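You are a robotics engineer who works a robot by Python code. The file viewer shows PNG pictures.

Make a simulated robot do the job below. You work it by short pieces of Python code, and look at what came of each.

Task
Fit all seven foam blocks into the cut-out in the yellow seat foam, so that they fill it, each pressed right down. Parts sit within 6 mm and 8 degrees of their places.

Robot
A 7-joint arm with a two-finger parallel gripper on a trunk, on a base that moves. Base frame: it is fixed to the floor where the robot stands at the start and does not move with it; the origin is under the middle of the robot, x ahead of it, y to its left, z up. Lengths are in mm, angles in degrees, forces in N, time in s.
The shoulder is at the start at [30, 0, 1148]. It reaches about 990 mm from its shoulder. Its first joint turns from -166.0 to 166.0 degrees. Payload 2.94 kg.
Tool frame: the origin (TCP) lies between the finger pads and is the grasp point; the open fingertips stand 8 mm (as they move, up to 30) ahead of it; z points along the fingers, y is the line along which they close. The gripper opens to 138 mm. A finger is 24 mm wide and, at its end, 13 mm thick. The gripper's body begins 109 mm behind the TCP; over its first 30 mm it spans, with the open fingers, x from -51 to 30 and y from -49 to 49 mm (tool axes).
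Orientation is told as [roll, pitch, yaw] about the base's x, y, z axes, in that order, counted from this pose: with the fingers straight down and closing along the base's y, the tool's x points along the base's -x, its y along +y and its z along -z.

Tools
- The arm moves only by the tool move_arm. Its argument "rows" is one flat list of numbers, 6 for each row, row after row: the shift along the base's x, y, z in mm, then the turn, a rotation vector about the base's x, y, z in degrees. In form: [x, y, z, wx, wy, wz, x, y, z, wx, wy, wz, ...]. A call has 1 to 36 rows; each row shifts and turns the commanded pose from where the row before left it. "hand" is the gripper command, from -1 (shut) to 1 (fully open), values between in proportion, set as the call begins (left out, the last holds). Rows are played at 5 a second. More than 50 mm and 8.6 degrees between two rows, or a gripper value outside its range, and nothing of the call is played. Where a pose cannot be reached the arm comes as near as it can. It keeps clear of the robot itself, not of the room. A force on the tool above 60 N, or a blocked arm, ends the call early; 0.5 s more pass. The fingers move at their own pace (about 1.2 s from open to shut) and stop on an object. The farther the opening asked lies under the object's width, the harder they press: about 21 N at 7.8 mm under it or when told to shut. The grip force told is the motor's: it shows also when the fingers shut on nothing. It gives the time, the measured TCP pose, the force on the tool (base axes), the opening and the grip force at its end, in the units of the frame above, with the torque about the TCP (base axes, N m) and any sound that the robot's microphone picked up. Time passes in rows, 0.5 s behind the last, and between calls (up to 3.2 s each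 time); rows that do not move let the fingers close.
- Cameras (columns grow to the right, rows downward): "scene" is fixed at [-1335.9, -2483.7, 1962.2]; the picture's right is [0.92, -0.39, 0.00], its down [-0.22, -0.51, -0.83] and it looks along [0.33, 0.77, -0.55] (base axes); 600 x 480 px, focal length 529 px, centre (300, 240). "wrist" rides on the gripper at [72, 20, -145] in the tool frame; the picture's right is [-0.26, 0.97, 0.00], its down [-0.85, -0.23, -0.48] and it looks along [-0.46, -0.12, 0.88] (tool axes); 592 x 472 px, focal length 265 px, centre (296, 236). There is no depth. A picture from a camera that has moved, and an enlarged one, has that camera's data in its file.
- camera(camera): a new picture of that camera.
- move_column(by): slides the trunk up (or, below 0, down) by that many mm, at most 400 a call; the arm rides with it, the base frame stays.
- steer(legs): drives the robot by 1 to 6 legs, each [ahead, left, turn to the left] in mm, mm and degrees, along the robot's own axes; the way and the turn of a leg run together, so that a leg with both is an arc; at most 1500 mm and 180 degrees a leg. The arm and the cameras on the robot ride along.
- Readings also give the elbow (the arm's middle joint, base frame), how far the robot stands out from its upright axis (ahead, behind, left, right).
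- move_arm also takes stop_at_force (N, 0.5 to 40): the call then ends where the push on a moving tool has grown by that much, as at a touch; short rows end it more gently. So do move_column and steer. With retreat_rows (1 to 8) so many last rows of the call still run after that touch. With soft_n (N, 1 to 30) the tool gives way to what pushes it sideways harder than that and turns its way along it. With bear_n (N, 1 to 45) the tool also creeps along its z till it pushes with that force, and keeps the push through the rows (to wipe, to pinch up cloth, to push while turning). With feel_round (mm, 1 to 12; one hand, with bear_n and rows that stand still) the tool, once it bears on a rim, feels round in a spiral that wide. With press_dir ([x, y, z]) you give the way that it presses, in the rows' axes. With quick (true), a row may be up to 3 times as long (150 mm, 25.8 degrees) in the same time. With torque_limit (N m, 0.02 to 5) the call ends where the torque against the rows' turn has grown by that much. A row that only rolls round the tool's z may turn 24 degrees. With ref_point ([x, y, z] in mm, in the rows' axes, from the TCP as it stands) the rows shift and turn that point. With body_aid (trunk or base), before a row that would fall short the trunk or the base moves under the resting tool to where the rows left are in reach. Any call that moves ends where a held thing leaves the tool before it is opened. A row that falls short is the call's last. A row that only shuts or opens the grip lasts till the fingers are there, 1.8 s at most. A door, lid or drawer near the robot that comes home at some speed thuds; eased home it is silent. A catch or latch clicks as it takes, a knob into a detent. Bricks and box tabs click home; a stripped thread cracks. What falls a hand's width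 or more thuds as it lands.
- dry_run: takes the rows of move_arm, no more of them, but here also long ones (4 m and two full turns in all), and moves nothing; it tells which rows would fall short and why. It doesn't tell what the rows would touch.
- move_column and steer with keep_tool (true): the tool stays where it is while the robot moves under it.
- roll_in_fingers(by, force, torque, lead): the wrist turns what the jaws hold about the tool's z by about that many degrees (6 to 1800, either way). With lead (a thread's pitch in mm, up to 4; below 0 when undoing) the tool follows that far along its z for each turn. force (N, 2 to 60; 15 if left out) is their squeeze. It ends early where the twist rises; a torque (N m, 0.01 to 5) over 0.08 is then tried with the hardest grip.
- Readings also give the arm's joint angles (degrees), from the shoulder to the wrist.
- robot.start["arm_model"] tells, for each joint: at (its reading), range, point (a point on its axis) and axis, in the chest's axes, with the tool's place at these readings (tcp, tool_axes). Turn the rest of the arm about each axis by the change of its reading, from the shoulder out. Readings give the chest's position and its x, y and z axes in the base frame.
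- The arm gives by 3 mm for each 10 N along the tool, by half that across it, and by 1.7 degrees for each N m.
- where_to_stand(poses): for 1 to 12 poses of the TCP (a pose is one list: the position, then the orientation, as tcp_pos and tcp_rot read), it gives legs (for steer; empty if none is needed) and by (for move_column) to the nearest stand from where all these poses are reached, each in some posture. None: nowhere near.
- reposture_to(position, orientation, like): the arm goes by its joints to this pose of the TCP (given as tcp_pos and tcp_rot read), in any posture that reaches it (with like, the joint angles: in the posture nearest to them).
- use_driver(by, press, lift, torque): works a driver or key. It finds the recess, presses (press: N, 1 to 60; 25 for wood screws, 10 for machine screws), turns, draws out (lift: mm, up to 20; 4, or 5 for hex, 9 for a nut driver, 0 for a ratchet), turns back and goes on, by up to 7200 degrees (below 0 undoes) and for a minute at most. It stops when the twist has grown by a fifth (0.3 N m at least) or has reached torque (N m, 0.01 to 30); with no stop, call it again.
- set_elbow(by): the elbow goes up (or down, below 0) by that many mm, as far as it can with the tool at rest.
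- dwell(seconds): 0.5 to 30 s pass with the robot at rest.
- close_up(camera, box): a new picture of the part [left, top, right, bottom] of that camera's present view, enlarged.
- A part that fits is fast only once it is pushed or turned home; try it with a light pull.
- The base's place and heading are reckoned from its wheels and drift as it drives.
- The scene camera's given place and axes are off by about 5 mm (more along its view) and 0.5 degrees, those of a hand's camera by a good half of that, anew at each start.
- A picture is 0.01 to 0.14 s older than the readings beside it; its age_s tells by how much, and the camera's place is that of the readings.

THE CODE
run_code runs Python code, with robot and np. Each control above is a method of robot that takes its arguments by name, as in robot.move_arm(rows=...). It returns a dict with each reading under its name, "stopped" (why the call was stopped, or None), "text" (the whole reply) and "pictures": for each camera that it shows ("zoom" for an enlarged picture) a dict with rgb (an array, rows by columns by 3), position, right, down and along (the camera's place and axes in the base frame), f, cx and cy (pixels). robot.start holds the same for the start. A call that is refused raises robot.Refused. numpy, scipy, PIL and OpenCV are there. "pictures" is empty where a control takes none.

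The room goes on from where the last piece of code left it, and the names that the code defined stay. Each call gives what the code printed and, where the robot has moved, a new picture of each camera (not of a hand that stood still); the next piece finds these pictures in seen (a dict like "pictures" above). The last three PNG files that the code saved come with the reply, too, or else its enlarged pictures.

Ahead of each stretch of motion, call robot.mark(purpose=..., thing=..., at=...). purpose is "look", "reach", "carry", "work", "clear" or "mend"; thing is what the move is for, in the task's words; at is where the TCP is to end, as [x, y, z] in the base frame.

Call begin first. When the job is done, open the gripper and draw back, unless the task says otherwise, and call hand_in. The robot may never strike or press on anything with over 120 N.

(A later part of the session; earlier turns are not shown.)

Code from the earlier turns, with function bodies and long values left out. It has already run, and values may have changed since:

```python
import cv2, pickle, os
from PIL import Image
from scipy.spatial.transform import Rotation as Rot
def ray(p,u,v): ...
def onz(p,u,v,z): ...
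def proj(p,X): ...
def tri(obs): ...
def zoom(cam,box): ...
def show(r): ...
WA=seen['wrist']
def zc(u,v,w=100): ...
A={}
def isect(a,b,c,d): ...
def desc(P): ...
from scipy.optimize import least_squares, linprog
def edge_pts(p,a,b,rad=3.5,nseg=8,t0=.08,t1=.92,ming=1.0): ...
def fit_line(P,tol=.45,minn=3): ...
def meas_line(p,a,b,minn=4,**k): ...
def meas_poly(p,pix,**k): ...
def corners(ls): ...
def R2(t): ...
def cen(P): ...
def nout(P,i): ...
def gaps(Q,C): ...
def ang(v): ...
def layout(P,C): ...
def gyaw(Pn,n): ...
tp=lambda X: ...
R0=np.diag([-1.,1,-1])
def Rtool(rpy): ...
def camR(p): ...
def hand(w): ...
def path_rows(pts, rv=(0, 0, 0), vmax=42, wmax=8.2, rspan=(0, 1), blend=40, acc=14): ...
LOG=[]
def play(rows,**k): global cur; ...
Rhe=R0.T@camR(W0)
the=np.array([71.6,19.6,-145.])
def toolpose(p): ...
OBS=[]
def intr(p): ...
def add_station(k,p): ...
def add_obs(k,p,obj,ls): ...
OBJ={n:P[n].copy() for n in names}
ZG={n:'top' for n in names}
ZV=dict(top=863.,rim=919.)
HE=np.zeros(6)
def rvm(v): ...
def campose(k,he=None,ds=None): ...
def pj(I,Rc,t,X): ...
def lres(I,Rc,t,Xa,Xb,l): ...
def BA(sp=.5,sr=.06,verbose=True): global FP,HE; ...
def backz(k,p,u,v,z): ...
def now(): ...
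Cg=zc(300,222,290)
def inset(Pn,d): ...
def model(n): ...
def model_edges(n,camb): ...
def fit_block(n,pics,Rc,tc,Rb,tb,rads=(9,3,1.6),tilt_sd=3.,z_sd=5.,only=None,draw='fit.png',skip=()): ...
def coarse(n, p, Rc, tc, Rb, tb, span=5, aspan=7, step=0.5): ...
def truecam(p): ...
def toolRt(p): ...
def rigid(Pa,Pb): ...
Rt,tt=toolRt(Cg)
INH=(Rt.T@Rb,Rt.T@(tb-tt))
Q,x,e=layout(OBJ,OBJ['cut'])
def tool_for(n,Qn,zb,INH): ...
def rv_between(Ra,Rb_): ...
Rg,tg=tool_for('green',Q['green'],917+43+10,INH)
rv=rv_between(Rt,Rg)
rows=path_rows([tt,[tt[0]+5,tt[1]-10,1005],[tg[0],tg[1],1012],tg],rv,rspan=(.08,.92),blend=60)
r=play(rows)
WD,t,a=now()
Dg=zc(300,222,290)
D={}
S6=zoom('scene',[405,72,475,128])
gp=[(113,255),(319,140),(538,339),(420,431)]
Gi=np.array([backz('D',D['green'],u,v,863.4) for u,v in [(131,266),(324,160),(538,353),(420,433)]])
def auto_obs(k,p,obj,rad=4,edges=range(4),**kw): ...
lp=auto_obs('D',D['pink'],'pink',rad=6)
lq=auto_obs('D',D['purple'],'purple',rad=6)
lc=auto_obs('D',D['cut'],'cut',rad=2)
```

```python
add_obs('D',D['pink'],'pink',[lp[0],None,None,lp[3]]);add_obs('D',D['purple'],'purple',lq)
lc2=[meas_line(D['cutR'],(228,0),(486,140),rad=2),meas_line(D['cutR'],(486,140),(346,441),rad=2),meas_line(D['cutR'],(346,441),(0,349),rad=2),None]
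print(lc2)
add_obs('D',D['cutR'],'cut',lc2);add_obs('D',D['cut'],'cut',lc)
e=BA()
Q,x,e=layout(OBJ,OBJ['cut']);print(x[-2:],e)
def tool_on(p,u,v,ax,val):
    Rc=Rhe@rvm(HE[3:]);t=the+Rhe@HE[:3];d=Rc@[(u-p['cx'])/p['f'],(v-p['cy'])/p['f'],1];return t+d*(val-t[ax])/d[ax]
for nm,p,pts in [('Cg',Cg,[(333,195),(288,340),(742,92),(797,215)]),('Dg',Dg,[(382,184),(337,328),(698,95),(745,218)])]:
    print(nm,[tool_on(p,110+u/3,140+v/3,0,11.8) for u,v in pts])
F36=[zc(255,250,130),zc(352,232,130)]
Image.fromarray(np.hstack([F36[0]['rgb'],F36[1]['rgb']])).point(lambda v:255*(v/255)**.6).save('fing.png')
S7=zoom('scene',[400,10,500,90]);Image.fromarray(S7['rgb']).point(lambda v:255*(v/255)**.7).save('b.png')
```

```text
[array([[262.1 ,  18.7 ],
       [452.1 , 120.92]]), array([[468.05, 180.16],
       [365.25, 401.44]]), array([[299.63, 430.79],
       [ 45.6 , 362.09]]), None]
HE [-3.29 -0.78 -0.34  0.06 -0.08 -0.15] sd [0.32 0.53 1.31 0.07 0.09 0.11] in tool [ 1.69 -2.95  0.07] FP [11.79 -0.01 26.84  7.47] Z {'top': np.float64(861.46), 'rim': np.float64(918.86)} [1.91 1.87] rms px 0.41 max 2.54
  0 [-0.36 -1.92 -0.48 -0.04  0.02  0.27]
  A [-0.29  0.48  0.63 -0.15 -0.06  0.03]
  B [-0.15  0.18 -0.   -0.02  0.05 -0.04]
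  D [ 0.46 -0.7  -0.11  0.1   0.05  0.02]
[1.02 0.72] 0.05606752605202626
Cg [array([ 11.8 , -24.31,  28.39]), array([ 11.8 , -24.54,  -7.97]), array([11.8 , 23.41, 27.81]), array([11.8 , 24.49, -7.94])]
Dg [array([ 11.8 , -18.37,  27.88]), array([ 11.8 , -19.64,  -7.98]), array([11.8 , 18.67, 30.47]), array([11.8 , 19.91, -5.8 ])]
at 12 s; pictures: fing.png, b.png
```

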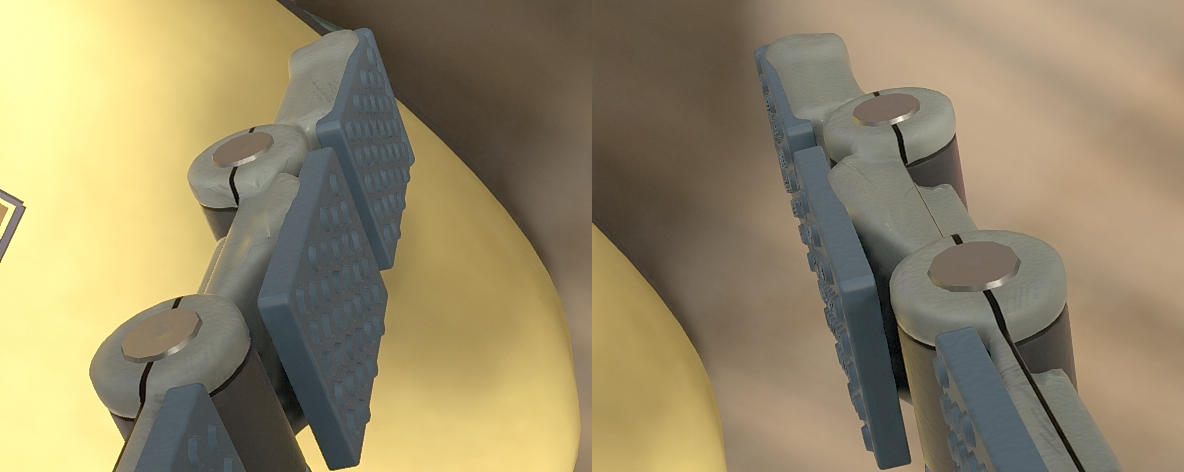

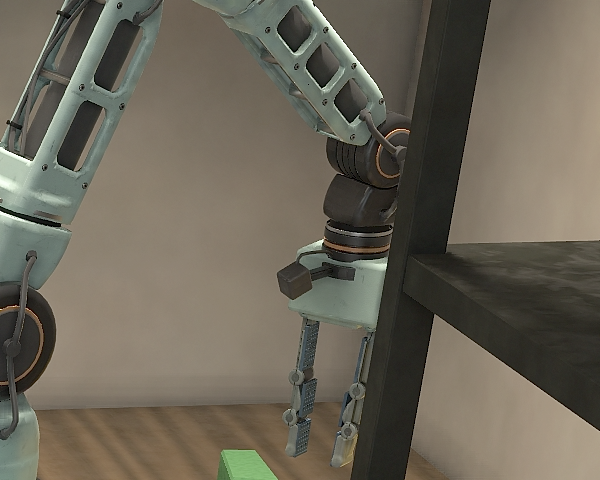

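```python
def grazing(k,o,i):
    if o=='cut': return False
    Rc,t=campose(k);return -(t[:2]-OBJ[o][i])@nout(OBJ[o],i)>.9*(t[2]-ZV['top'])
print([(k,o,i) for k,I,o,i,l in OBS if grazing(k,o,i)])
OBS[:]=[b for b in OBS if not (b[0]=='B' and grazing(b[0],b[2],b[3]))]
e=BA();Q,x,e=layout(OBJ,OBJ['cut']);print(x[-2:],e)
CH=np.array([2.,2.,2.,3.,40.])  # top inset, top height, bottom inset, bottom height, side height
def verts(n,ch=None):
    ch=CH if ch is None else ch;L=OBJ[n]-cen(OBJ[n])
    return np.vstack([np.c_[inset(L,ch[0]),[ch[1]]*4],np.c_[L,[0]*4],np.c_[L,[-ch[4]]*4],np.c_[inset(L,ch[2]),[-ch[4]-ch[3]]*4]])
FACES=[[0,1,2,3],[12,13,14,15]]+[[4*k+i,4*k+(i+1)%4,4*k+4+(i+1)%4,4*k+4+i] for k in range(3) for i in range(4)]
EDG=[(nm+str(i),4*k+i,4*k+(i+1)%4) for k,nm in enumerate('itbu') for i in range(4)]+[('v%d'%i,4+i,8+i) for i in range(4)]
def vis_edges(V,U,camb,minw=3.5):
    c=V.mean(0);vis=[]
    for F in FACES:
        nn=np.cross(V[F[1]]-V[F[0]],V[F[2]]-V[F[1]]);nn*=np.sign(nn@(V[F[0]]-c));vis.append(nn@(camb-V[F[0]])>0)
    E=[]
    for nm,a,b in EDG:
        fs=[j for j,F in enumerate(FACES) if a in F and b in F and vis[j]]
        e=U[b]-U[a];L=np.linalg.norm(e)
        if not fs or L<18: continue
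        w=min(np.mean([abs(np.cross(e/L,U[q]-U[a])) for q in FACES[j] if q not in(a,b)]) for j in fs)
        if w>=minw: E.append((nm,a,b,w))
    return E
def fit_block(n,pics,Rc,tc,Rb,tb,rads=(3,2,1.5),tilt_sd=3.,z_sd=5.,only='itbuv',skip=(),draw='fit.png',chfit=False,quiet=False):
    x=np.zeros(11 if chfit else 6);V0=verts(n)
    def pose(x): return rvm(x[3:6])@Rb,tb+x[:3],(verts(n,CH+x[6:]) if chfit else V0)
    for it,rad in enumerate(rads):
        Rq,tq,V=pose(x);ob=[]
        for p in pics:
            I=intr(p);U=pj(I,Rc,tc,V@Rq.T+tq)
            for nm,a,b,w in vis_edges(V,U,Rq.T@(tc-tq)):
                if nm[0] not in only or nm in skip: continue
                l=meas_line(p,U[a],U[b],rad=min(rad,w*.5),nseg=12,minn=4)
                if l is not None and abs(np.cross((U[b]-U[a])/np.linalg.norm(U[b]-U[a]),(l[1]-l[0])/np.linalg.norm(l[1]-l[0])))<(.1 if it==0 else .04): ob.append((p,I,nm,a,b,l))
        def f(x):
            Rq,tq,V=pose(x);X=V@Rq.T+tq
            return np.r_[np.concatenate([lres(I,Rc,tc,X[a],X[b],l) for p,I,nm,a,b,l in ob])/.25,x[:6]/[20,20,z_sd,tilt_sd,tilt_sd,20],x[6:]]
        o=least_squares(f,x,loss='soft_l1');x=o.x
    Rq,tq,V=pose(x);e=o.fun[:2*len(ob)]*.25;sd=np.sqrt(np.diag(np.linalg.inv(o.jac.T@o.jac)))
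    if not quiet: print(' fit',n,' '.join(k[2] for k in ob),'| rms %.2f max %.2f'%(np.sqrt(np.mean(e**2)),abs(e).max()),'pos',tq,'rpy',Rot.from_matrix(Rq).as_euler('xyz',degrees=True),'moved',x,'sd',sd)
    if draw:
        ims=[]
        for p in pics:
            im=p['rgb'].copy();U=pj(intr(p),Rc,tc,V@Rq.T+tq)
            for nm,a,b,w in vis_edges(V,U,Rq.T@(tc-tq)):
                for s_ in np.linspace(0,1,6):
                    u=U[a]+(U[b]-U[a])*s_-.5;cv2.circle(im,(int(u[0]*8),int(u[1]*8)),7,(255,0,0),-1,cv2.LINE_AA,3)
            ims.append(im)
        Image.fromarray(np.hstack(ims)).save(draw)
    return Rq,tq
def pnp(n,p,Rc,tc,idx,pix,Rb,tb,tilt_sd=5):
    V=verts(n)[idx]
    o=least_squares(lambda x:np.r_[(pj(intr(p),Rc,tc,V@(rvm(x[3:])@Rb).T+tb+x[:3])-pix).ravel(),x[3:5]/tilt_sd],np.zeros(6))
    return rvm(o.x[3:])@Rb,tb+o.x[:3]
fit_block('pink',[D['pink']],*campose('D'),np.eye(3),np.r_[cen(OBJ['pink']),ZV['top']],chfit=True,draw=None)
fit_block('orange',[A['orange']],*campose('A'),np.eye(3),np.r_[cen(OBJ['orange']),ZV['top']],chfit=True,draw=None)
Rb,tb=pnp('green',D['green'],*campose('D'),[10,9,8,6,5],np.array([(113,255),(317,141),(538,340),(41,152),(222,46)]),rvm([0,0,64+79.8+180])@rvm([180,0,0]),np.array([897,380,820.]))
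Gu=fit_block('green',[D['green']],*campose('D'),Rb,tb,chfit=True)
fit_block('green',[Cg],*truecam(Cg),rvm([-.36,-.86,-.39]),np.array([685.16,166.03,860.89])+camR(Cg)@(HE[:3]-[-2.86,-.78,-.24]),draw=None)
```

```text
[('A', 'pink', 2), ('B', 'pink', 2)]
HE [-3.08 -0.91 -0.51  0.03 -0.14 -0.14] sd [0.34 0.54 1.31 0.07 0.1  0.11] in tool [ 1.82 -2.7  -0.02] FP [11.81  0.05 26.9   7.48] Z {'top': np.float64(861.87), 'rim': np.float64(919.43)} [1.92 1.88] rms px 0.41 max 2.54
  0 [-0.31 -1.31 -0.43 -0.03  0.02  0.26]
  A [-0.24  0.58  0.63 -0.13 -0.05  0.04]
  B [-0.2   0.12 -0.09 -0.01  0.02 -0.05]
  D [ 0.46 -0.74 -0.06  0.11  0.06  0.02]
[0.97 0.78] 0.04920958289916809
 fit pink i0 i1 i2 i3 t0 t1 t3 b0 b3 v0 v1 v3 | rms 0.06 max 0.16 pos [754.51 334.18 861.28] rpy [-0.15  0.05  0.02] moved [ 0.1   0.42 -0.59 -0.15  0.05  0.02  0.02  0.    0.    0.    0.11] sd [0.04 0.14 0.15 0.07 0.04 0.03 0.02 0.05 1.   1.   0.1 ]
 fit orange i0 i1 i2 i3 t0 t1 t2 t3 b1 b2 v1 v2 v3 | rms 0.09 max 0.18 pos [ 540.84 -229.42  861.63] rpy [-0.01  0.02  0.02] moved [-0.05 -0.12 -0.24 -0.01  0.02  0.02  0.03  0.01  0.    0.    0.03] sd [0.04 0.1  0.2  0.09 0.06 0.03 0.03 0.07 1.   1.   0.18]
 fit green t0 b0 b1 u0 u3 v0 v1 v2 | rms 0.08 max 0.21 pos [911.04 386.98 818.84] rpy [179.74  -0.13 -35.45] moved [-1.41 -1.97  1.39 -0.31  0.27 -0.09 -0.   -0.    0.08  0.09  0.12] sd [0.22 0.33 0.88 0.33 0.23 0.03 1.   1.   0.07 0.7  0.83]
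 fit green i0 i2 i3 t0 t2 t3 b3 v3 | rms 0.08 max 0.18 pos [685.11 165.81 861.64] rpy [-0.03  0.33 -0.39] moved [-0.14  0.1   0.57  0.33  1.19 -0.  ] sd [0.04 0.04 0.29 0.09 0.36 0.04]
at 12 s; pictures: fit.png
```

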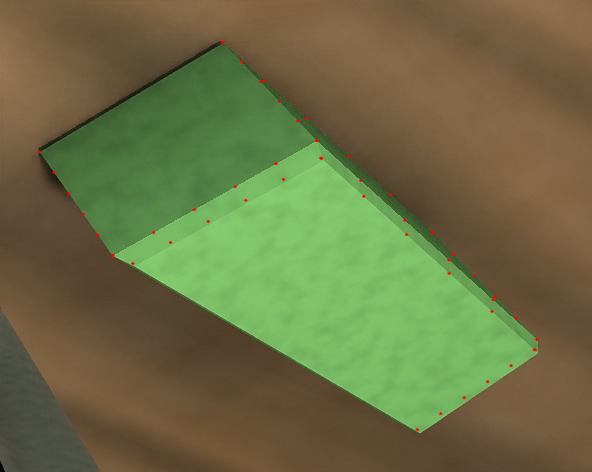

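```python
e=BA(verbose=False).reshape(-1,2)
print([(b[0],b[2],b[3],ee) for b,ee in zip(OBS,e) if abs(ee).max()>.6])
OBS[:]=[b for b,ee in zip(OBS,e) if abs(ee).max()<1.2 and not(b[0]=='D' and b[1]==intr(D['cut']))]
e=BA();Q,x,e=layout(OBJ,OBJ['cut']);print(x[-2:],e)
ZT=ZV['top']-43
Rb=rvm([0,0,-35.45])@rvm([180,0,0]);V=verts('green')[[10,9,8,6,5,12,15]];pix=np.array([(113,255),(317,141),(538,340),(41,152),(222,44),(538,353),(420,433)])
o=least_squares(lambda x:(pj(intr(D['green']),*campose('D'),V@(rvm([0,0,x[2]])@Rb).T+[x[0],x[1],ZT+2])-pix).ravel(),[911,387,0]);print(o.x,o.fun)
Gu=fit_block('green',[D['green']],*campose('D'),rvm([0,0,o.x[2]])@Rb,np.r_[o.x[:2],ZT+2],chfit=True,tilt_sd=.1)
print('seat outline',[backz('A',WA,u,v,880)[:2].round() for u,v in [(434,262),(425,240),(400,222),(360,205),(300,192),(230,184),(180,198),(165,240)]])
Lg=OBJ['green'];yg=nout(Lg,0)-nout(Lg,2);yg/=np.linalg.norm(yg)
wide=np.array([yg[1],-yg[0],0]);print('wide dir in block frame',wide,'now',Gu[0]@wide,np.degrees(ang(-Gu[0]@wide)))
azg=np.degrees(ang(-Gu[0]@wide))
def Rtilt(az,th): return rvm([0,0,az])@rvm([0,-th,0])@R0
def rpy(Rt): return Rot.from_matrix(Rt@R0.T).as_euler('xyz',degrees=True)
R1=Rtilt(azg,50);com=np.r_[Gu[1][:2],ZT+24];t1=com-R1[:,2]*20;pre1=t1-R1[:,2]*35+[0,0,20]
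print(R1[:,2],t1,pre1,rpy(R1))
Rt,tt=toolRt(WD)
rows1=path_rows([tt,pre1+[-15,-25,45],pre1],rv_between(Rt,R1),rspan=(0,.95))
R2_=Rtilt(14,-40);com2=np.array([815,200,ZT+57]);t2=com2-R2_[:,2]*20;R3=Rtilt(14,70);t3=com2-R3[:,2]*28
R4=Rtilt(-23,-20);t4=np.r_[cen(Q['green']),955]-R4[:,2]*28
allr=np.vstack([rows1,np.r_[t1-pre1,0,0,0],[0,0,80,0,0,0],np.r_[t2+[0,0,20]-t1-[0,0,80],rv_between(R1,R2_)],[0,0,-20,0,0,0],np.r_[t3-t2,rv_between(R2_,R3)],[0,0,100,0,0,0],np.r_[t4-t3-[0,0,100],rv_between(R3,R4)],[0,0,-35,0,0,0]])
print(len(rows1),robot.dry_run(rows=allr.ravel().tolist())['text'])
```

```text
HE [-3.08 -0.91 -0.51  0.03 -0.14 -0.14] sd [0.34 0.54 1.31 0.07 0.1  0.11] in tool [ 1.82 -2.7  -0.02] FP [11.81  0.05 26.9   7.48] Z {'top': np.float64(861.87), 'rim': np.float64(919.43)} [1.92 1.88] rms px 0.41 max 2.54
[('A', 'cut', 0, array([ 0.81, -0.69])), ('A', 'cut', 2, array([ 0.89, -0.04])), ('D', 'cut', 0, array([1.28, 0.2 ])), ('D', 'cut', 2, array([-0.4 , -1.93])), ('D', 'cut', 0, array([-1.26, -2.54])), ('D', 'cut', 2, array([1.57, 1.01]))]
HE [-2.68 -0.9  -0.35  0.03 -0.25 -0.11] sd [0.34 0.54 1.3  0.07 0.1  0.11] in tool [ 1.63 -2.34  0.12] FP [11.79  0.01 26.88  7.48] Z {'top': np.float64(861.52), 'rim': np.float64(918.29)} [1.9  1.92] rms px 0.11 max 0.30
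  0 [-0.88 -0.53 -0.38 -0.01  0.01  0.25]
  A [-0.    0.21  0.39 -0.04 -0.    0.04]
  B [-0.1   0.06 -0.23 -0.02  0.02 -0.06]
  D [ 0.11 -0.26  0.23  0.04 -0.01  0.01]
[1.17 0.54] 0.025968041296346812
[910.49 385.12  -0.13] [-1.84  0.82 -0.18 -0.27  2.68  2.52 -1.96 -0.13  1.91 -1.57  0.2  -0.58
 -0.82 -0.07]
 fit green t0 b0 b1 u0 u1 u3 v0 v1 v2 | rms 0.07 max 0.21 pos [911.65 386.59 818.69] rpy [179.77  -0.24 -35.63] moved [ 1.16  1.47 -1.83 -0.33 -0.06 -0.05 -0.    0.    0.    1.01 -0.01] sd [0.2  0.31 0.84 0.05 0.06 0.03 1.   1.   0.05 0.08 0.75]
seat outline [array([921., 138.]), array([873., 125.]), array([829.,  88.]), array([784.,  31.]), array([741., -52.]), array([ 702., -149.]), array([ 702., -230.]), array([ 763., -288.])]
wide dir in block frame [0.18 0.98 0.  ] now [-0.43 -0.9   0.  ] 64.55723433574737
[ 0.33  0.69 -0.64] [905.07 372.75 855.38] [893.55 348.54 897.88] [  0.   -50.    64.56]
12 would fall short: row 17, 18, 19 (row 17: joint 4 at its end (1 is at the shoulder); short by 7.0 mm and 14.0 degrees; another posture of the arm reaches the last pose; with body_aid the robot looks for a place from which the rows are in reach)
at 12 s; pictures: scene, wrist, fit.png
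```

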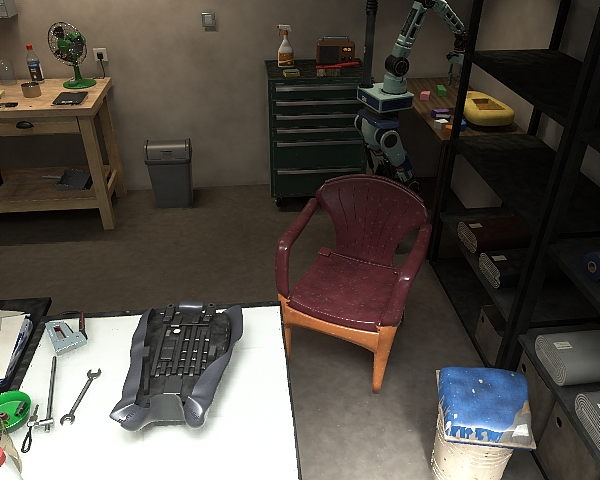

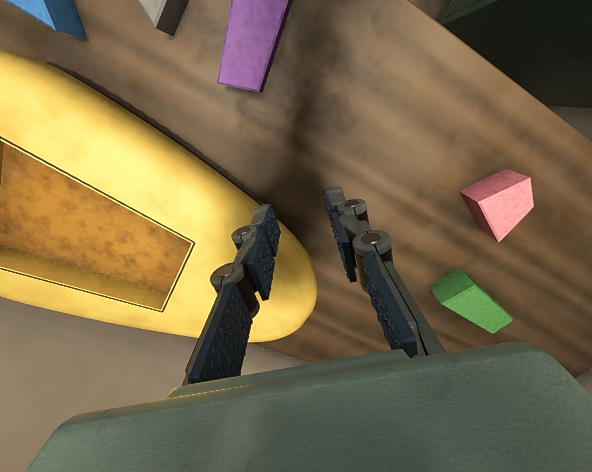

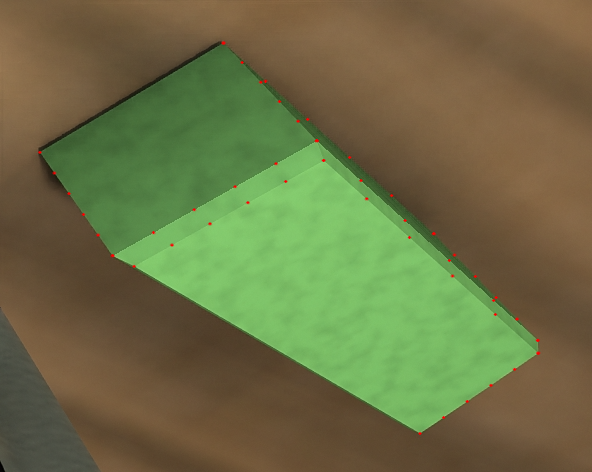

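```python
CH[3]=4.;ZT=ZV['top']-44
for place,az,th2 in [((860,260),20,65),((860,260),20,70),((870,290),40,65),((870,290),40,70),((870,310),64,65),((870,310),64,70),((880,330),64,70),((860,300),80,70),((911,386),64,70)]:
    R2_=Rtilt(az,-40);com2=np.array([*place,ZT+57]);t2=com2-R2_[:,2]*20;R3=Rtilt(az,th2);t3=com2-R3[:,2]*28;R4=Rtilt(-23,th2-90);t4=np.r_[cen(Q['green']),955]-R4[:,2]*28
    allr=np.vstack([rows1,np.r_[t1-pre1,0,0,0],[0,0,60,0,0,0],np.r_[t2+[0,0,20]-t1-[0,0,60],rv_between(R1,R2_)],[0,0,-20,0,0,0],np.r_[t3-t2,rv_between(R2_,R3)],[0,0,100,0,0,0],np.r_[t4-t3-[0,0,100],rv_between(R3,R4)],[0,0,-35,0,0,0]])
    print(place,az,th2,robot.dry_run(rows=allr.ravel().tolist())['text'][:150])
```

```text
(860, 260) 20 65 would fall short: row 15, 16 (row 15: joint 6 at its end (1 is at the shoulder); short by 9.0 mm and 9.0 degrees; another posture of the arm reaches t
(860, 260) 20 70 would fall short: row 15, 16 (row 15: joint 6 at its end (1 is at the shoulder); short by 9.0 mm and 9.0 degrees; another posture of the arm reaches t
(870, 290) 40 65 would fall short: row 15, 16, 17 (row 15: the arm is stretched; short by 10.0 mm and 12.0 degrees; another posture of the arm reaches the last pose; w
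(870, 290) 40 70 would fall short: row 15, 16, 17 (row 15: the arm is stretched; short by 10.0 mm and 12.0 degrees; another posture of the arm reaches the last pose; w
(870, 310) 64 65 would fall short: row 15, 16 (row 15: the arm is stretched; short by 4.0 mm and 7.0 degrees; another posture of the arm reaches the last pose; with bo
(870, 310) 64 70 would fall short: row 15, 16 (row 15: the arm is stretched; short by 4.0 mm and 7.0 degrees; another posture of the arm reaches the last pose; with bo
(880, 330) 64 70 would fall short: row 15, 16, 17 (row 15: the arm is stretched; short by 4.0 mm and 12.0 degrees; another posture of the arm reaches the last pose; wi
(860, 300) 80 70 every row is in reach
(911, 386) 64 70 would fall short: row 15, 16, 17 (row 15: the arm is stretched; short by 9.0 mm and 24.0 degrees; another posture of the arm reaches the last pose; wi
at 12 s; pictures: scene, wrist
```

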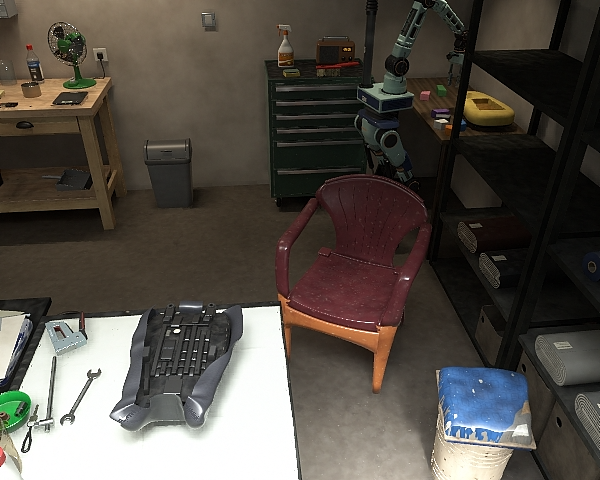

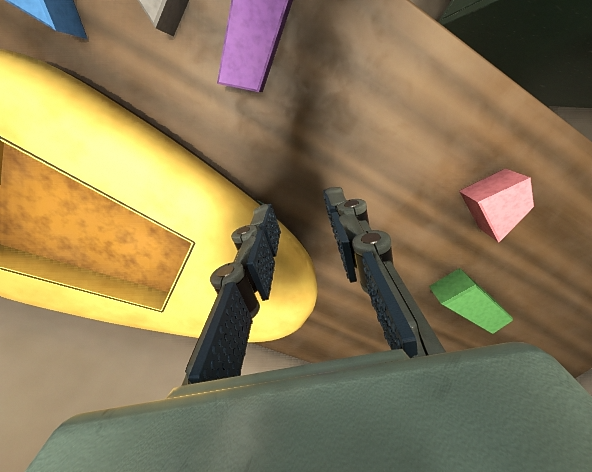

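```python
R1=Rtilt(azg,55);com=np.r_[Gu[1][:2],ZT+24];t1=com-R1[:,2]*19;pre1=t1-R1[:,2]*10+[0,0,42]
rows1=path_rows([tt,pre1+[-15,-25,45],pre1],rv_between(Rt,R1),rspan=(0,.95))
for place,az,th2 in [((830,255),50,70),((840,260),45,68)]:
    R2_=Rtilt(az,-35);com2=np.array([*place,ZT+57]);t2=com2-R2_[:,2]*20;R3=Rtilt(az,th2);t3=com2-R3[:,2]*28;R4=Rtilt(-23,th2-90);t4=np.r_[cen(Q['green']),955]-R4[:,2]*28
    allr=np.vstack([rows1,np.r_[t1-pre1,0,0,0],[0,0,60,0,0,0],np.r_[t2+[0,0,20]-t1-[0,0,60],rv_between(R1,R2_)],[0,0,-20,0,0,0],np.r_[t3-t2,rv_between(R2_,R3)],[0,0,100,0,0,0],np.r_[t4-t3-[0,0,100],rv_between(R3,R4)],[0,0,-35,0,0,0]])
    print(place,az,th2,robot.dry_run(rows=allr.ravel().tolist())['text'][:150])
robot.mark(purpose='mend',thing='green foam block',at=t1.tolist())
r=play(rows1,hand=hand(74));WE,t,a=now()
def zblock(n,p,Rb,tb,m=14,minw=100):
    U=pj(intr(p),*truecam(p),verts(n)@Rb.T+tb);lo=np.maximum(U.min(0)-m,0);hi=np.minimum(U.max(0)+m,[592,472]);c=(lo+hi)/2
    return zc(c[0],c[1],min(590,max(minw,hi[0]-lo[0],(hi[1]-lo[1])*592/472)))
Eg=zblock('green',WE,*Gu)
Gu2=fit_block('green',[Eg],*truecam(Eg),*Gu,rads=(8,5,3,2,1.5))
```

```text
(830, 255) 50 70 every row is in reach
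(840, 260) 45 68 every row is in reach
cmd [ 145.8   285.97 -107.67   39.33  -39.55   35.03] 12 rows -> {'stopped': None, 't': 14.4, 'tcp_pos': [902.8, 365.7, 900.1], 'tcp_rot': [0.3, -55.0, 64.5], 'ft_force': [0.3, -0.5, -0.3], 'wrist_torque': [0.03, 0.0, -0.02], 'width': 73.5, 'grip_force': 0.0, 'joint angles': [32.3, 70.6, 57.9, 105.7, 17.3, 0.7, -94.7]}
  tool by cam [902.96 363.69 899.84] [  0.01 -54.95  64.67]
 fit green b1 u1 u2 u3 v1 v2 | rms 0.07 max 0.12 pos [912.94 387.51 819.98] rpy [179.85  -0.17 -35.6 ] moved [1.29 0.92 1.29 0.11 0.   0.02] sd [0.09 0.11 0.05 0.04 0.06 0.07]
at 14 s; pictures: scene, wrist, fit.png
```

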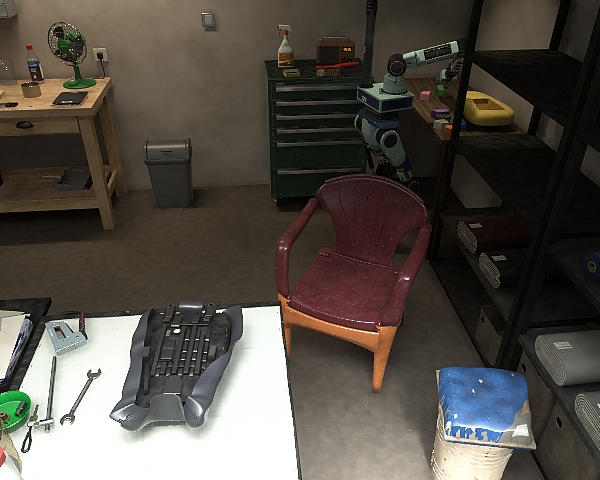

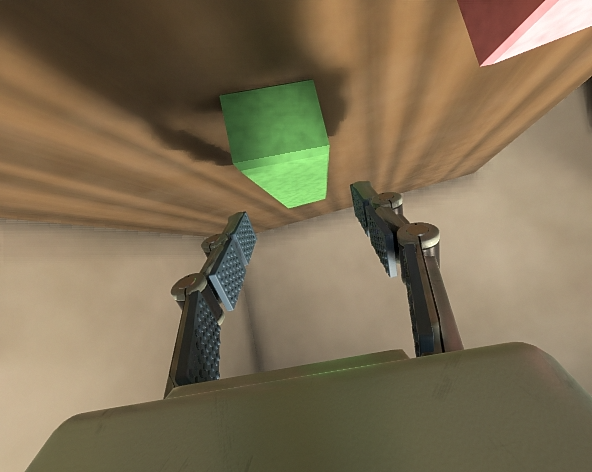

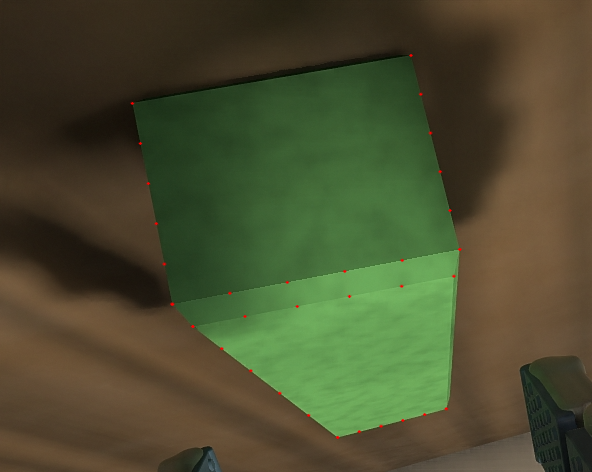

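```python
Gu=Gu2;V=verts('green')@Gu[0].T+Gu[1]
n2=Gu[0]@np.r_[nout(Lg,2),0];n2[2]=0;n2/=np.linalg.norm(n2)
wg=-(V[5]-V[6])@n2;mid=V[5]+n2*wg/2;mid[2]=ZT+26.5
az1=np.degrees(ang(n2))+90;print(n2,wg,mid,az1)
if abs(az1-azg)>90: az1-=180
R1=Rtilt(az1,55);t1=mid-R1[:,2]*14
Rt,tt=toolRt(WE)
rows=path_rows([tt,t1+[3,6,22],t1],rv_between(Rt,R1),vmax=22,acc=9,rspan=(0,.6));print(az1,t1,robot.dry_run(rows=rows.ravel().tolist())['text'])
robot.mark(purpose='mend',thing='green foam block',at=t1.tolist())
r=play(rows);WF,t,a=now()
Fg=zblock('green',WF,*Gu)
Gu3=fit_block('green',[Fg],*truecam(Fg),*Gu,rads=(8,5,3,2,1.5))
```

```text
[ 0.93 -0.37  0.  ] 51.5249710127084 [893.11 347.21 844.02] 68.01441527006136
68.01441527006136 [888.82 336.57 852.05] every row is in reach
cmd [-14.14 -27.12 -47.78   0.04  -0.03   3.33] 5 rows -> {'stopped': None, 't': 15.6, 'tcp_pos': [887.0, 338.1, 852.8], 'tcp_rot': [0.1, -55.2, 67.5], 'ft_force': [0.5, 1.1, -0.1], 'wrist_torque': [-0.02, 0.0, 0.0], 'width': 73.5, 'grip_force': 0.1, 'joint angles': [36.4, 77.4, 56.4, 105.3, 11.7, 3.4, -99.2]}
  tool by cam [887.29 336.61 852.89] [ -0.1  -55.03  67.75]
 fit green i1 t1 b1 u0 u1 u2 u3 v1 v2 | rms 0.14 max 0.29 pos [912.31 387.68 820.51] rpy [179.82  -0.11 -35.63] moved [-0.63  0.17  0.53  0.01  0.07 -0.03] sd [0.07 0.09 0.02 0.02 0.04 0.08]
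at 16 s; pictures: scene, wrist, fit.png
```

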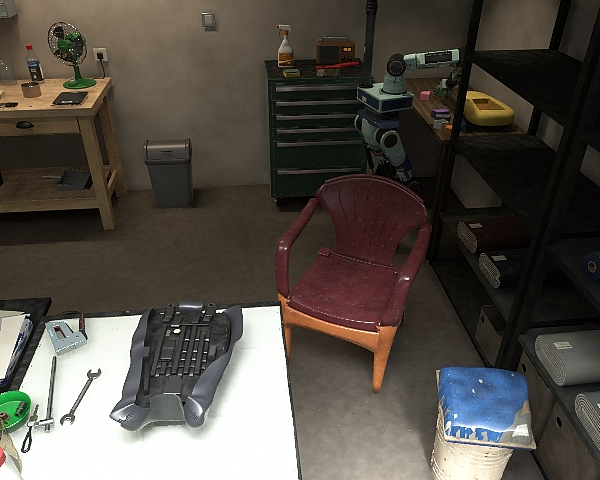

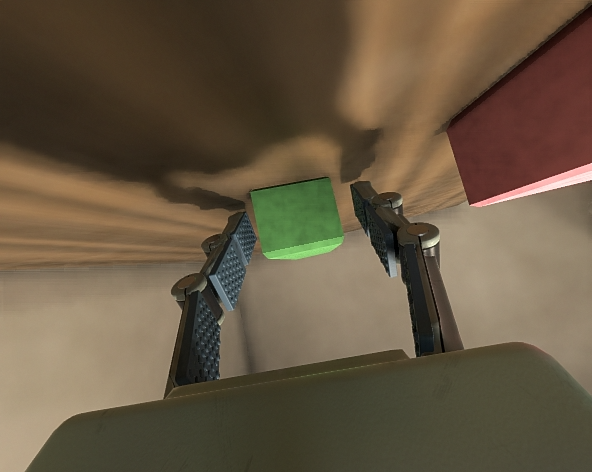

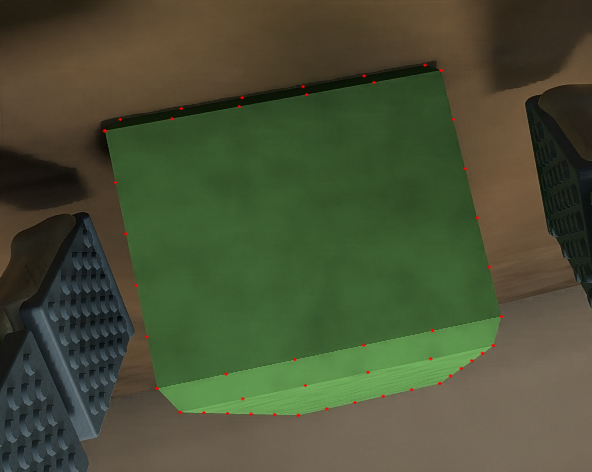

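```python
def inhand(n,Rb,tb,rads=(8,5,3,2,1.5),**k):
    p=robot.camera(camera='wrist')['pictures']['wrist'];z=zblock(n,p,Rb,tb)
    Rb,tb=fit_block(n,[z],*truecam(z),Rb,tb,rads=rads,**k);Rt,tt=toolRt(z);return (Rb,tb),(Rt.T@Rb,Rt.T@(tb-tt)),z
def dinh(a,b): print('  in-hand shift',b[1]-a[1],'turn',rv_between(a[0],b[0]))
Rt,tt=toolRt(Fg);I0=(Rt.T@Gu3[0],Rt.T@(Gu3[1]-tt))
r=play([[0]*6],hand=hand(48));G4,I1,z=inhand('green',*Gu3,draw='a.png');dinh(I0,I1)
r=robot.dwell(seconds=1.0);show(r);print(r.get('mean force'));G5,I2,z=inhand('green',*G4,draw='b.png');dinh(I1,I2)
```

```text
cmd [0. 0. 0. 0. 0. 0.] 1 rows -> {'stopped': None, 't': 16.8, 'tcp_pos': [886.7, 338.6, 853.4], 'tcp_rot': [0.0, -55.2, 67.5], 'ft_force': [0.2, 1.1, 0.2], 'wrist_torque': [0.01, -0.05, 0.03], 'width': 51.6, 'grip_force': 6.0, 'joint angles': [36.4, 77.4, 56.5, 105.5, 11.7, 3.2, -99.1]}
 fit green i1 t1 b1 u0 u1 u2 u3 v1 v2 | rms 0.20 max 0.69 pos [910.06 388.71 820.95] rpy [179.94  -0.03 -36.11] moved [-2.25  1.03  0.45  0.14 -0.01 -0.48] sd [0.08 0.09 0.02 0.02 0.04 0.09]
  in-hand shift [-0.7   0.42 -0.03] turn [ 0.35 -0.01  0.22]
{'stopped': None, 't': 17.8, 'tcp_pos': [886.7, 338.6, 853.4], 'tcp_rot': [0.0, -55.2, 67.5], 'ft_force': [1.0, 0.6, 0.6], 'wrist_torque': [-0.02, 0.04, -0.02], 'width': 51.6, 'grip_force': 6.3, 'joint angles': [36.4, 77.3, 56.5, 105.5, 11.7, 3.2, -99.1], 'elbow': [643.2, -113.0, 1207.1], 'robot x, y, heading': [310.6, 75.4, -0.2], 'chest position': [310.9, 76.1, 1147.3]}
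[-0.1, 0.14, 0.19]
 fit green i1 t1 b1 u0 u1 u2 u3 v1 v2 | rms 0.32 max 1.28 pos [909.91 388.69 820.95] rpy [179.94  -0.04 -36.1 ] moved [-0.14 -0.02 -0.01 -0.01 -0.    0.01] sd [0.08 0.09 0.02 0.02 0.04 0.09]
  in-hand shift [ 0.02  0.03 -0.03] turn [-0.01  0.   -0.01]
at 18 s; pictures: scene, wrist, a.png, b.png
```

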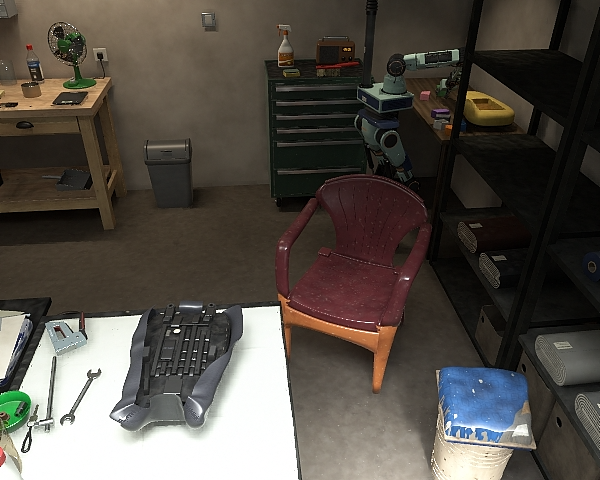

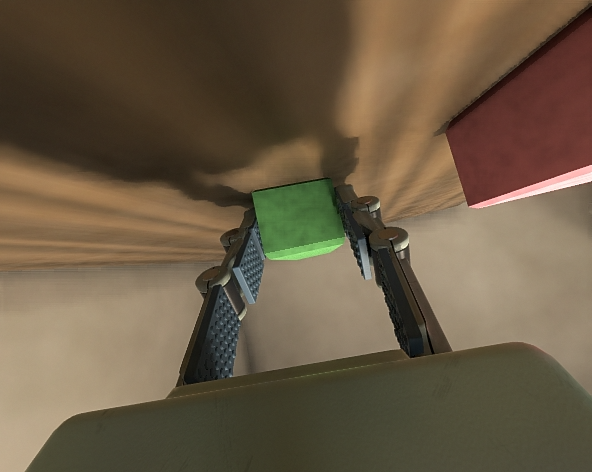

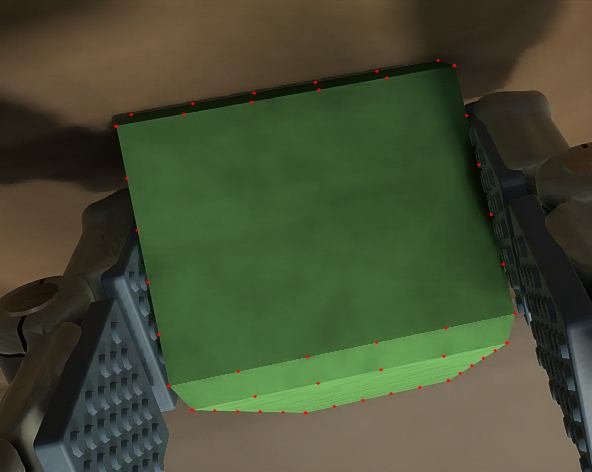

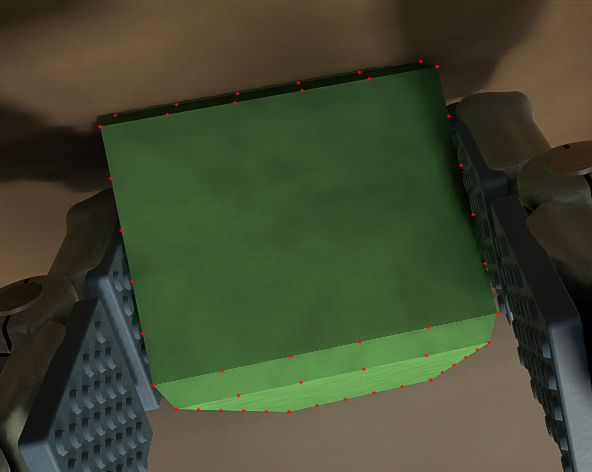

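```python
def held(n,INH,**k):
    p=robot.camera(camera='wrist')['pictures']['wrist'];Rt,tt=toolRt(p)
    G,I,z=inhand(n,Rt@INH[0],tt+Rt@INH[1],**k);dinh(INH,I);print('  tool',*toolpose(z));return G,I,z
robot.mark(purpose='mend',thing='green foam block',at=[840,260,935])
r=play([[0,0,5,0,0,0],[0,0,12,0,0,0],[0,0,8,0,0,0]]);G6,I3,z=held('green',I2)
```

```text
cmd [ 0.  0. 25.  0.  0.  0.] 3 rows -> {'stopped': None, 't': 18.8, 'tcp_pos': [888.3, 336.6, 877.8], 'tcp_rot': [0.0, -55.1, 67.5], 'ft_force': [-0.9, -0.1, -0.1], 'wrist_torque': [-0.01, -0.03, -0.01], 'width': 51.6, 'grip_force': 6.4, 'joint angles': [36.5, 73.6, 57.2, 106.5, 12.8, 4.2, -97.0]}
 fit green i1 t1 b1 u0 u1 u2 u3 v1 v2 | rms 0.19 max 0.54 pos [912.87 389.17 845.51] rpy [179.9   -0.05 -36.15] moved [ 0.03 -0.01 -0.    0.01  0.01 -0.02] sd [0.08 0.1  0.02 0.03 0.04 0.09]
  in-hand shift [ 0.   -0.04  0.  ] turn [ 0.01 -0.    0.02]
  tool [888.03 337.62 877.22] [ -0.03 -55.12  67.6 ]
at 19 s; pictures: scene, wrist, fit.png
```

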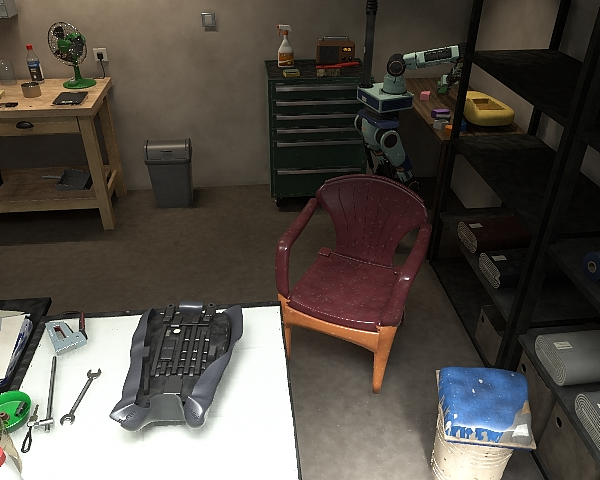

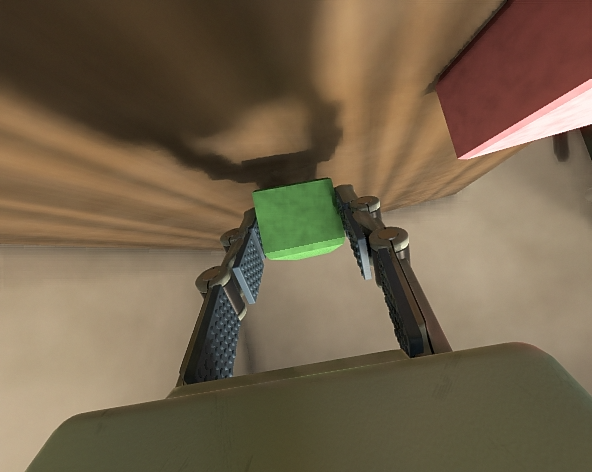

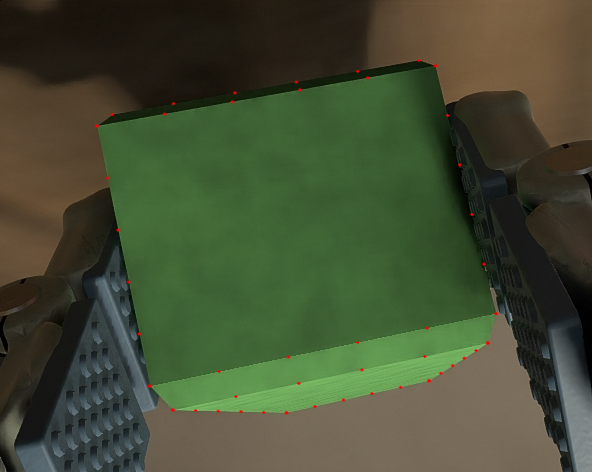

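```python
def frame(a,b):
    a=np.array(a,float);b=np.array(b,float);return np.stack([a,b,np.cross(a,b)],1)
def sweep(rows,Rt,tt,sub=3):
    out=[]
    for w in rows:
        for k in range(sub):
            Rt=rvm(w[3:]/sub)@Rt;tt=tt+w[:3]/sub;out.append((Rt,tt))
    return out
az=48;ua=np.array([np.cos(np.radians(az)),np.sin(np.radians(az)),0])
Rs=frame([0,0,-1],-ua)@frame(np.r_[nout(Lg,3),0],[0,0,1]).T
Vg=verts('green');ZT=818.2
ts=np.array([835,258,0.])-20*ua;ts[2]=ZT+6-(Vg@Rs.T)[:,2].min()
R2_=Rs@I3[0].T;t2=ts-R2_@I3[1]
Rt,tt=toolRt(z)
rows=path_rows([tt,tt*.6+t2*.4+[0,0,48],t2],rv_between(Rt,R2_),wmax=7.5,blend=80)
print(t2,rpy(R2_),len(rows),np.array([((Vg@I3[0].T+I3[1])@a.T+b)[:,2].min()-ZT for a,b in sweep(rows,Rt,tt,1)]))
def grip_pose(n,face,vert,depth=24.,tilt=0.,off=0.,flip=False):
    # tool pose in the block frame: one pad flat on `face`, the other on the edge at `vert`
    L=OBJ[n]-cen(OBJ[n]);nf=nout(L,face);w=-(L[vert]-L[face])@nf;m=L[vert]+nf*w/2
    y=np.r_[nf,0]*(-1 if flip else 1);zt=np.array([0,0,-1.]);Rg=np.stack([np.cross(y,zt),y,zt],1)
    m=np.r_[m,0]-Rg[:,0]*np.sign(Rg[:2,0]@m)*off
    Rg=Rg@rvm([0,tilt,0]);tip=tipz(w)
    return Rg,m+[0,0,2-depth/2]-Rg[:,2]*(tip-depth/2),w
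def tipz(w): return float(np.interp(w,[0,36,47,70,100,138],[29.5,29.2,28.6,26.9,21,7.5]))
Rg,tg_,w=grip_pose('green',2,1,22,tilt=10,flip=True)
R3=Rs@Rg;t3=ts-[0,0,6]+Rs@tg_;print(R3[:,2],R3[:,0],t3,rpy(R3))
Rq=rvm([0,0,rigid(OBJ['green'],Q['green'])]);R4=Rq@Rg;t4=np.r_[cen(Q['green']),975]+Rq@tg_;print(t4,rpy(R4))
allr=np.vstack([rows,[0,0,-6,0,0,0],np.r_[t3-t2+[0,0,6],rv_between(R2_,R3)],[0,0,60,0,0,0],np.r_[t4-t3-[0,0,60],rv_between(R3,R4)],[0,0,-35,0,0,0]])
txt=robot.dry_run(rows=allr.ravel().tolist())['text'];print(txt)
if txt.startswith('every'):
    robot.mark(purpose='mend',thing='green foam block',at=(t2-[0,0,6]).tolist())
    r=play(rows);print(r['elbow']);G7,I4,z=held('green',I3)
    print((Vg@G7[0].T+G7[1])[[4,7,8,11]])
```

```text
[841.73 267.56 938.45] [ 2.31 34.75 49.31] 15 [25.66 25.02 22.12 18.21 14.61 11.72  9.75  8.5   8.06  8.02  7.53  6.23
  5.78  5.94  6.  ]
[ 0.65  0.74 -0.17] [-0.14 -0.11 -0.98] [814.92 238.39 923.06] [ 10.21 -79.84  37.94]
[923.1 -75.9 983. ] [  0.   10.  -26.4]
every row is in reach
cmd [-46.3  -70.06  61.23 -75.49  49.35 -13.91] 15 rows -> {'stopped': None, 't': 22.2, 'tcp_pos': [841.9, 266.3, 939.3], 'tcp_rot': [2.7, 34.9, 49.7], 'ft_force': [0.1, -0.6, 0.1], 'wrist_torque': [0.0, -0.03, 0.0], 'width': 51.6, 'grip_force': 6.0, 'joint angles': [-29.0, 66.8, -7.7, 45.2, -5.0, 101.2, -24.4]}
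[644.5, 238.6, 1256.7]
 fit green i1 t1 b1 u0 u1 u2 u3 v1 v2 | rms 0.21 max 0.74 pos [821.21 241.45 882.12] rpy [ 89.69 -11.32 -41.64] moved [-0.24  0.01 -0.07  0.08  0.18  0.02] sd [0.06 0.05 0.09 0.06 0.07 0.04]
  in-hand shift [0.08 0.18 0.15] turn [-0.15  0.06 -0.12]
  tool [841.85 265.93 939.33] [ 2.7  34.99 49.81]
[[806.81 253.88 825.3 ]
 [836.08 227.79 824.96]
 [833.42 283.74 825.09]
 [862.7  257.65 824.74]]
at 22 s; pictures: scene, wrist, fit.png
```

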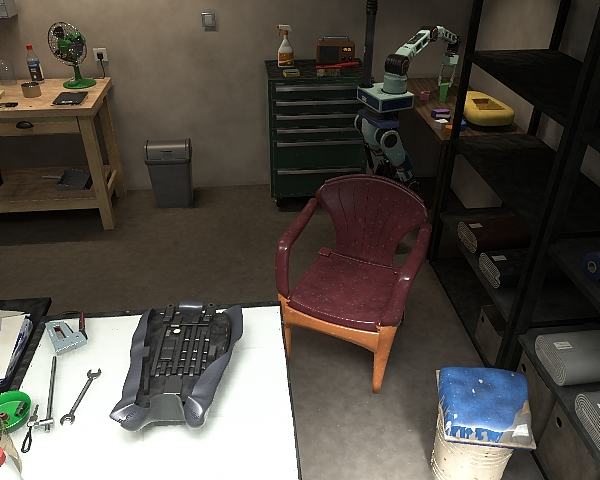

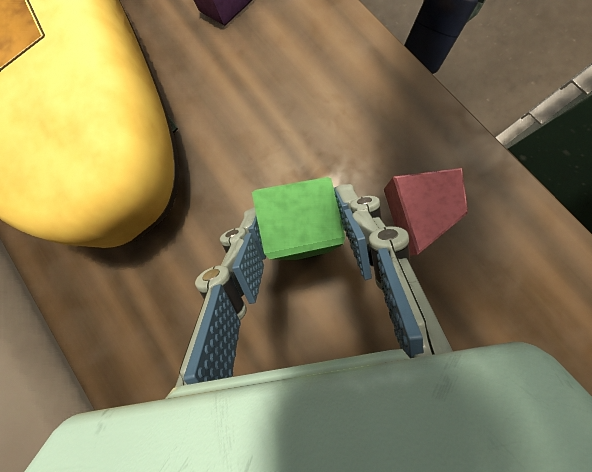

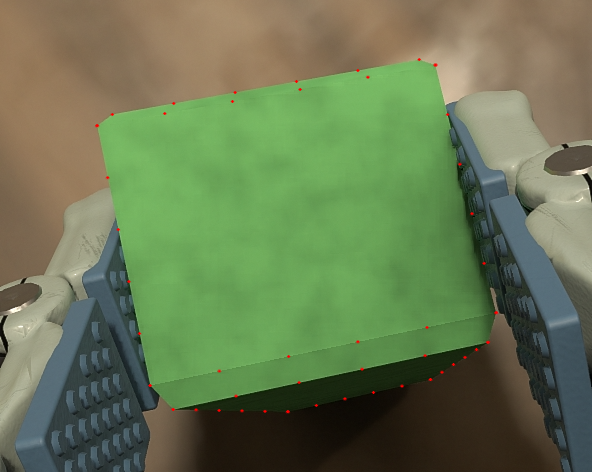

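```python
r=play([[0,0,-3,0,0,0],[0,0,-2,0,0,0],[0,0,-1.2,0,0,0],[0,0,-1,0,0,0],[0,0,-.8,0,0,0]],stop_at_force=2.5)
G8,I5,z=held('green',I4);print((Vg@G8[0].T+G8[1])[[4,7,8,11]])
```

```text
cmd [ 0.  0. -8.  0.  0.  0.] 5 rows -> {'stopped': "stopped in row 5: the force on the tool changed by as much as was asked; the commanded pose now lies on the row's line, as far along as the tool got", 't': 23.8, 'tcp_pos': [841.7, 268.8, 932.6], 'tcp_rot': [2.5, 34.8, 49.7], 'ft_force': [0.1, -0.2, 0.6], 'wrist_torque': [-0.03, 0.02, 0.01], 'width': 51.6, 'grip_force': 5.4, 'joint angles': [-29.1, 67.3, -7.6, 45.1, -4.9, 100.7, -24.2]}
 fit green i1 t1 b1 u0 u1 u2 u3 v1 v2 | rms 0.17 max 0.53 pos [821.7  242.97 875.84] rpy [ 89.92 -11.33 -41.68] moved [ 0.04  0.01 -0.01  0.03 -0.05 -0.01] sd [0.06 0.05 0.09 0.06 0.07 0.04]
  in-hand shift [-0.04 -0.02 -0.02] turn [ 0.01 -0.05  0.01]
  tool [842.17 267.3  933.15] [ 2.7  34.82 49.83]
[[807.45 255.56 819.02]
 [836.73 229.47 818.68]
 [834.05 285.43 818.96]
 [863.34 259.34 818.63]]
at 24 s; pictures: scene, wrist, fit.png
```

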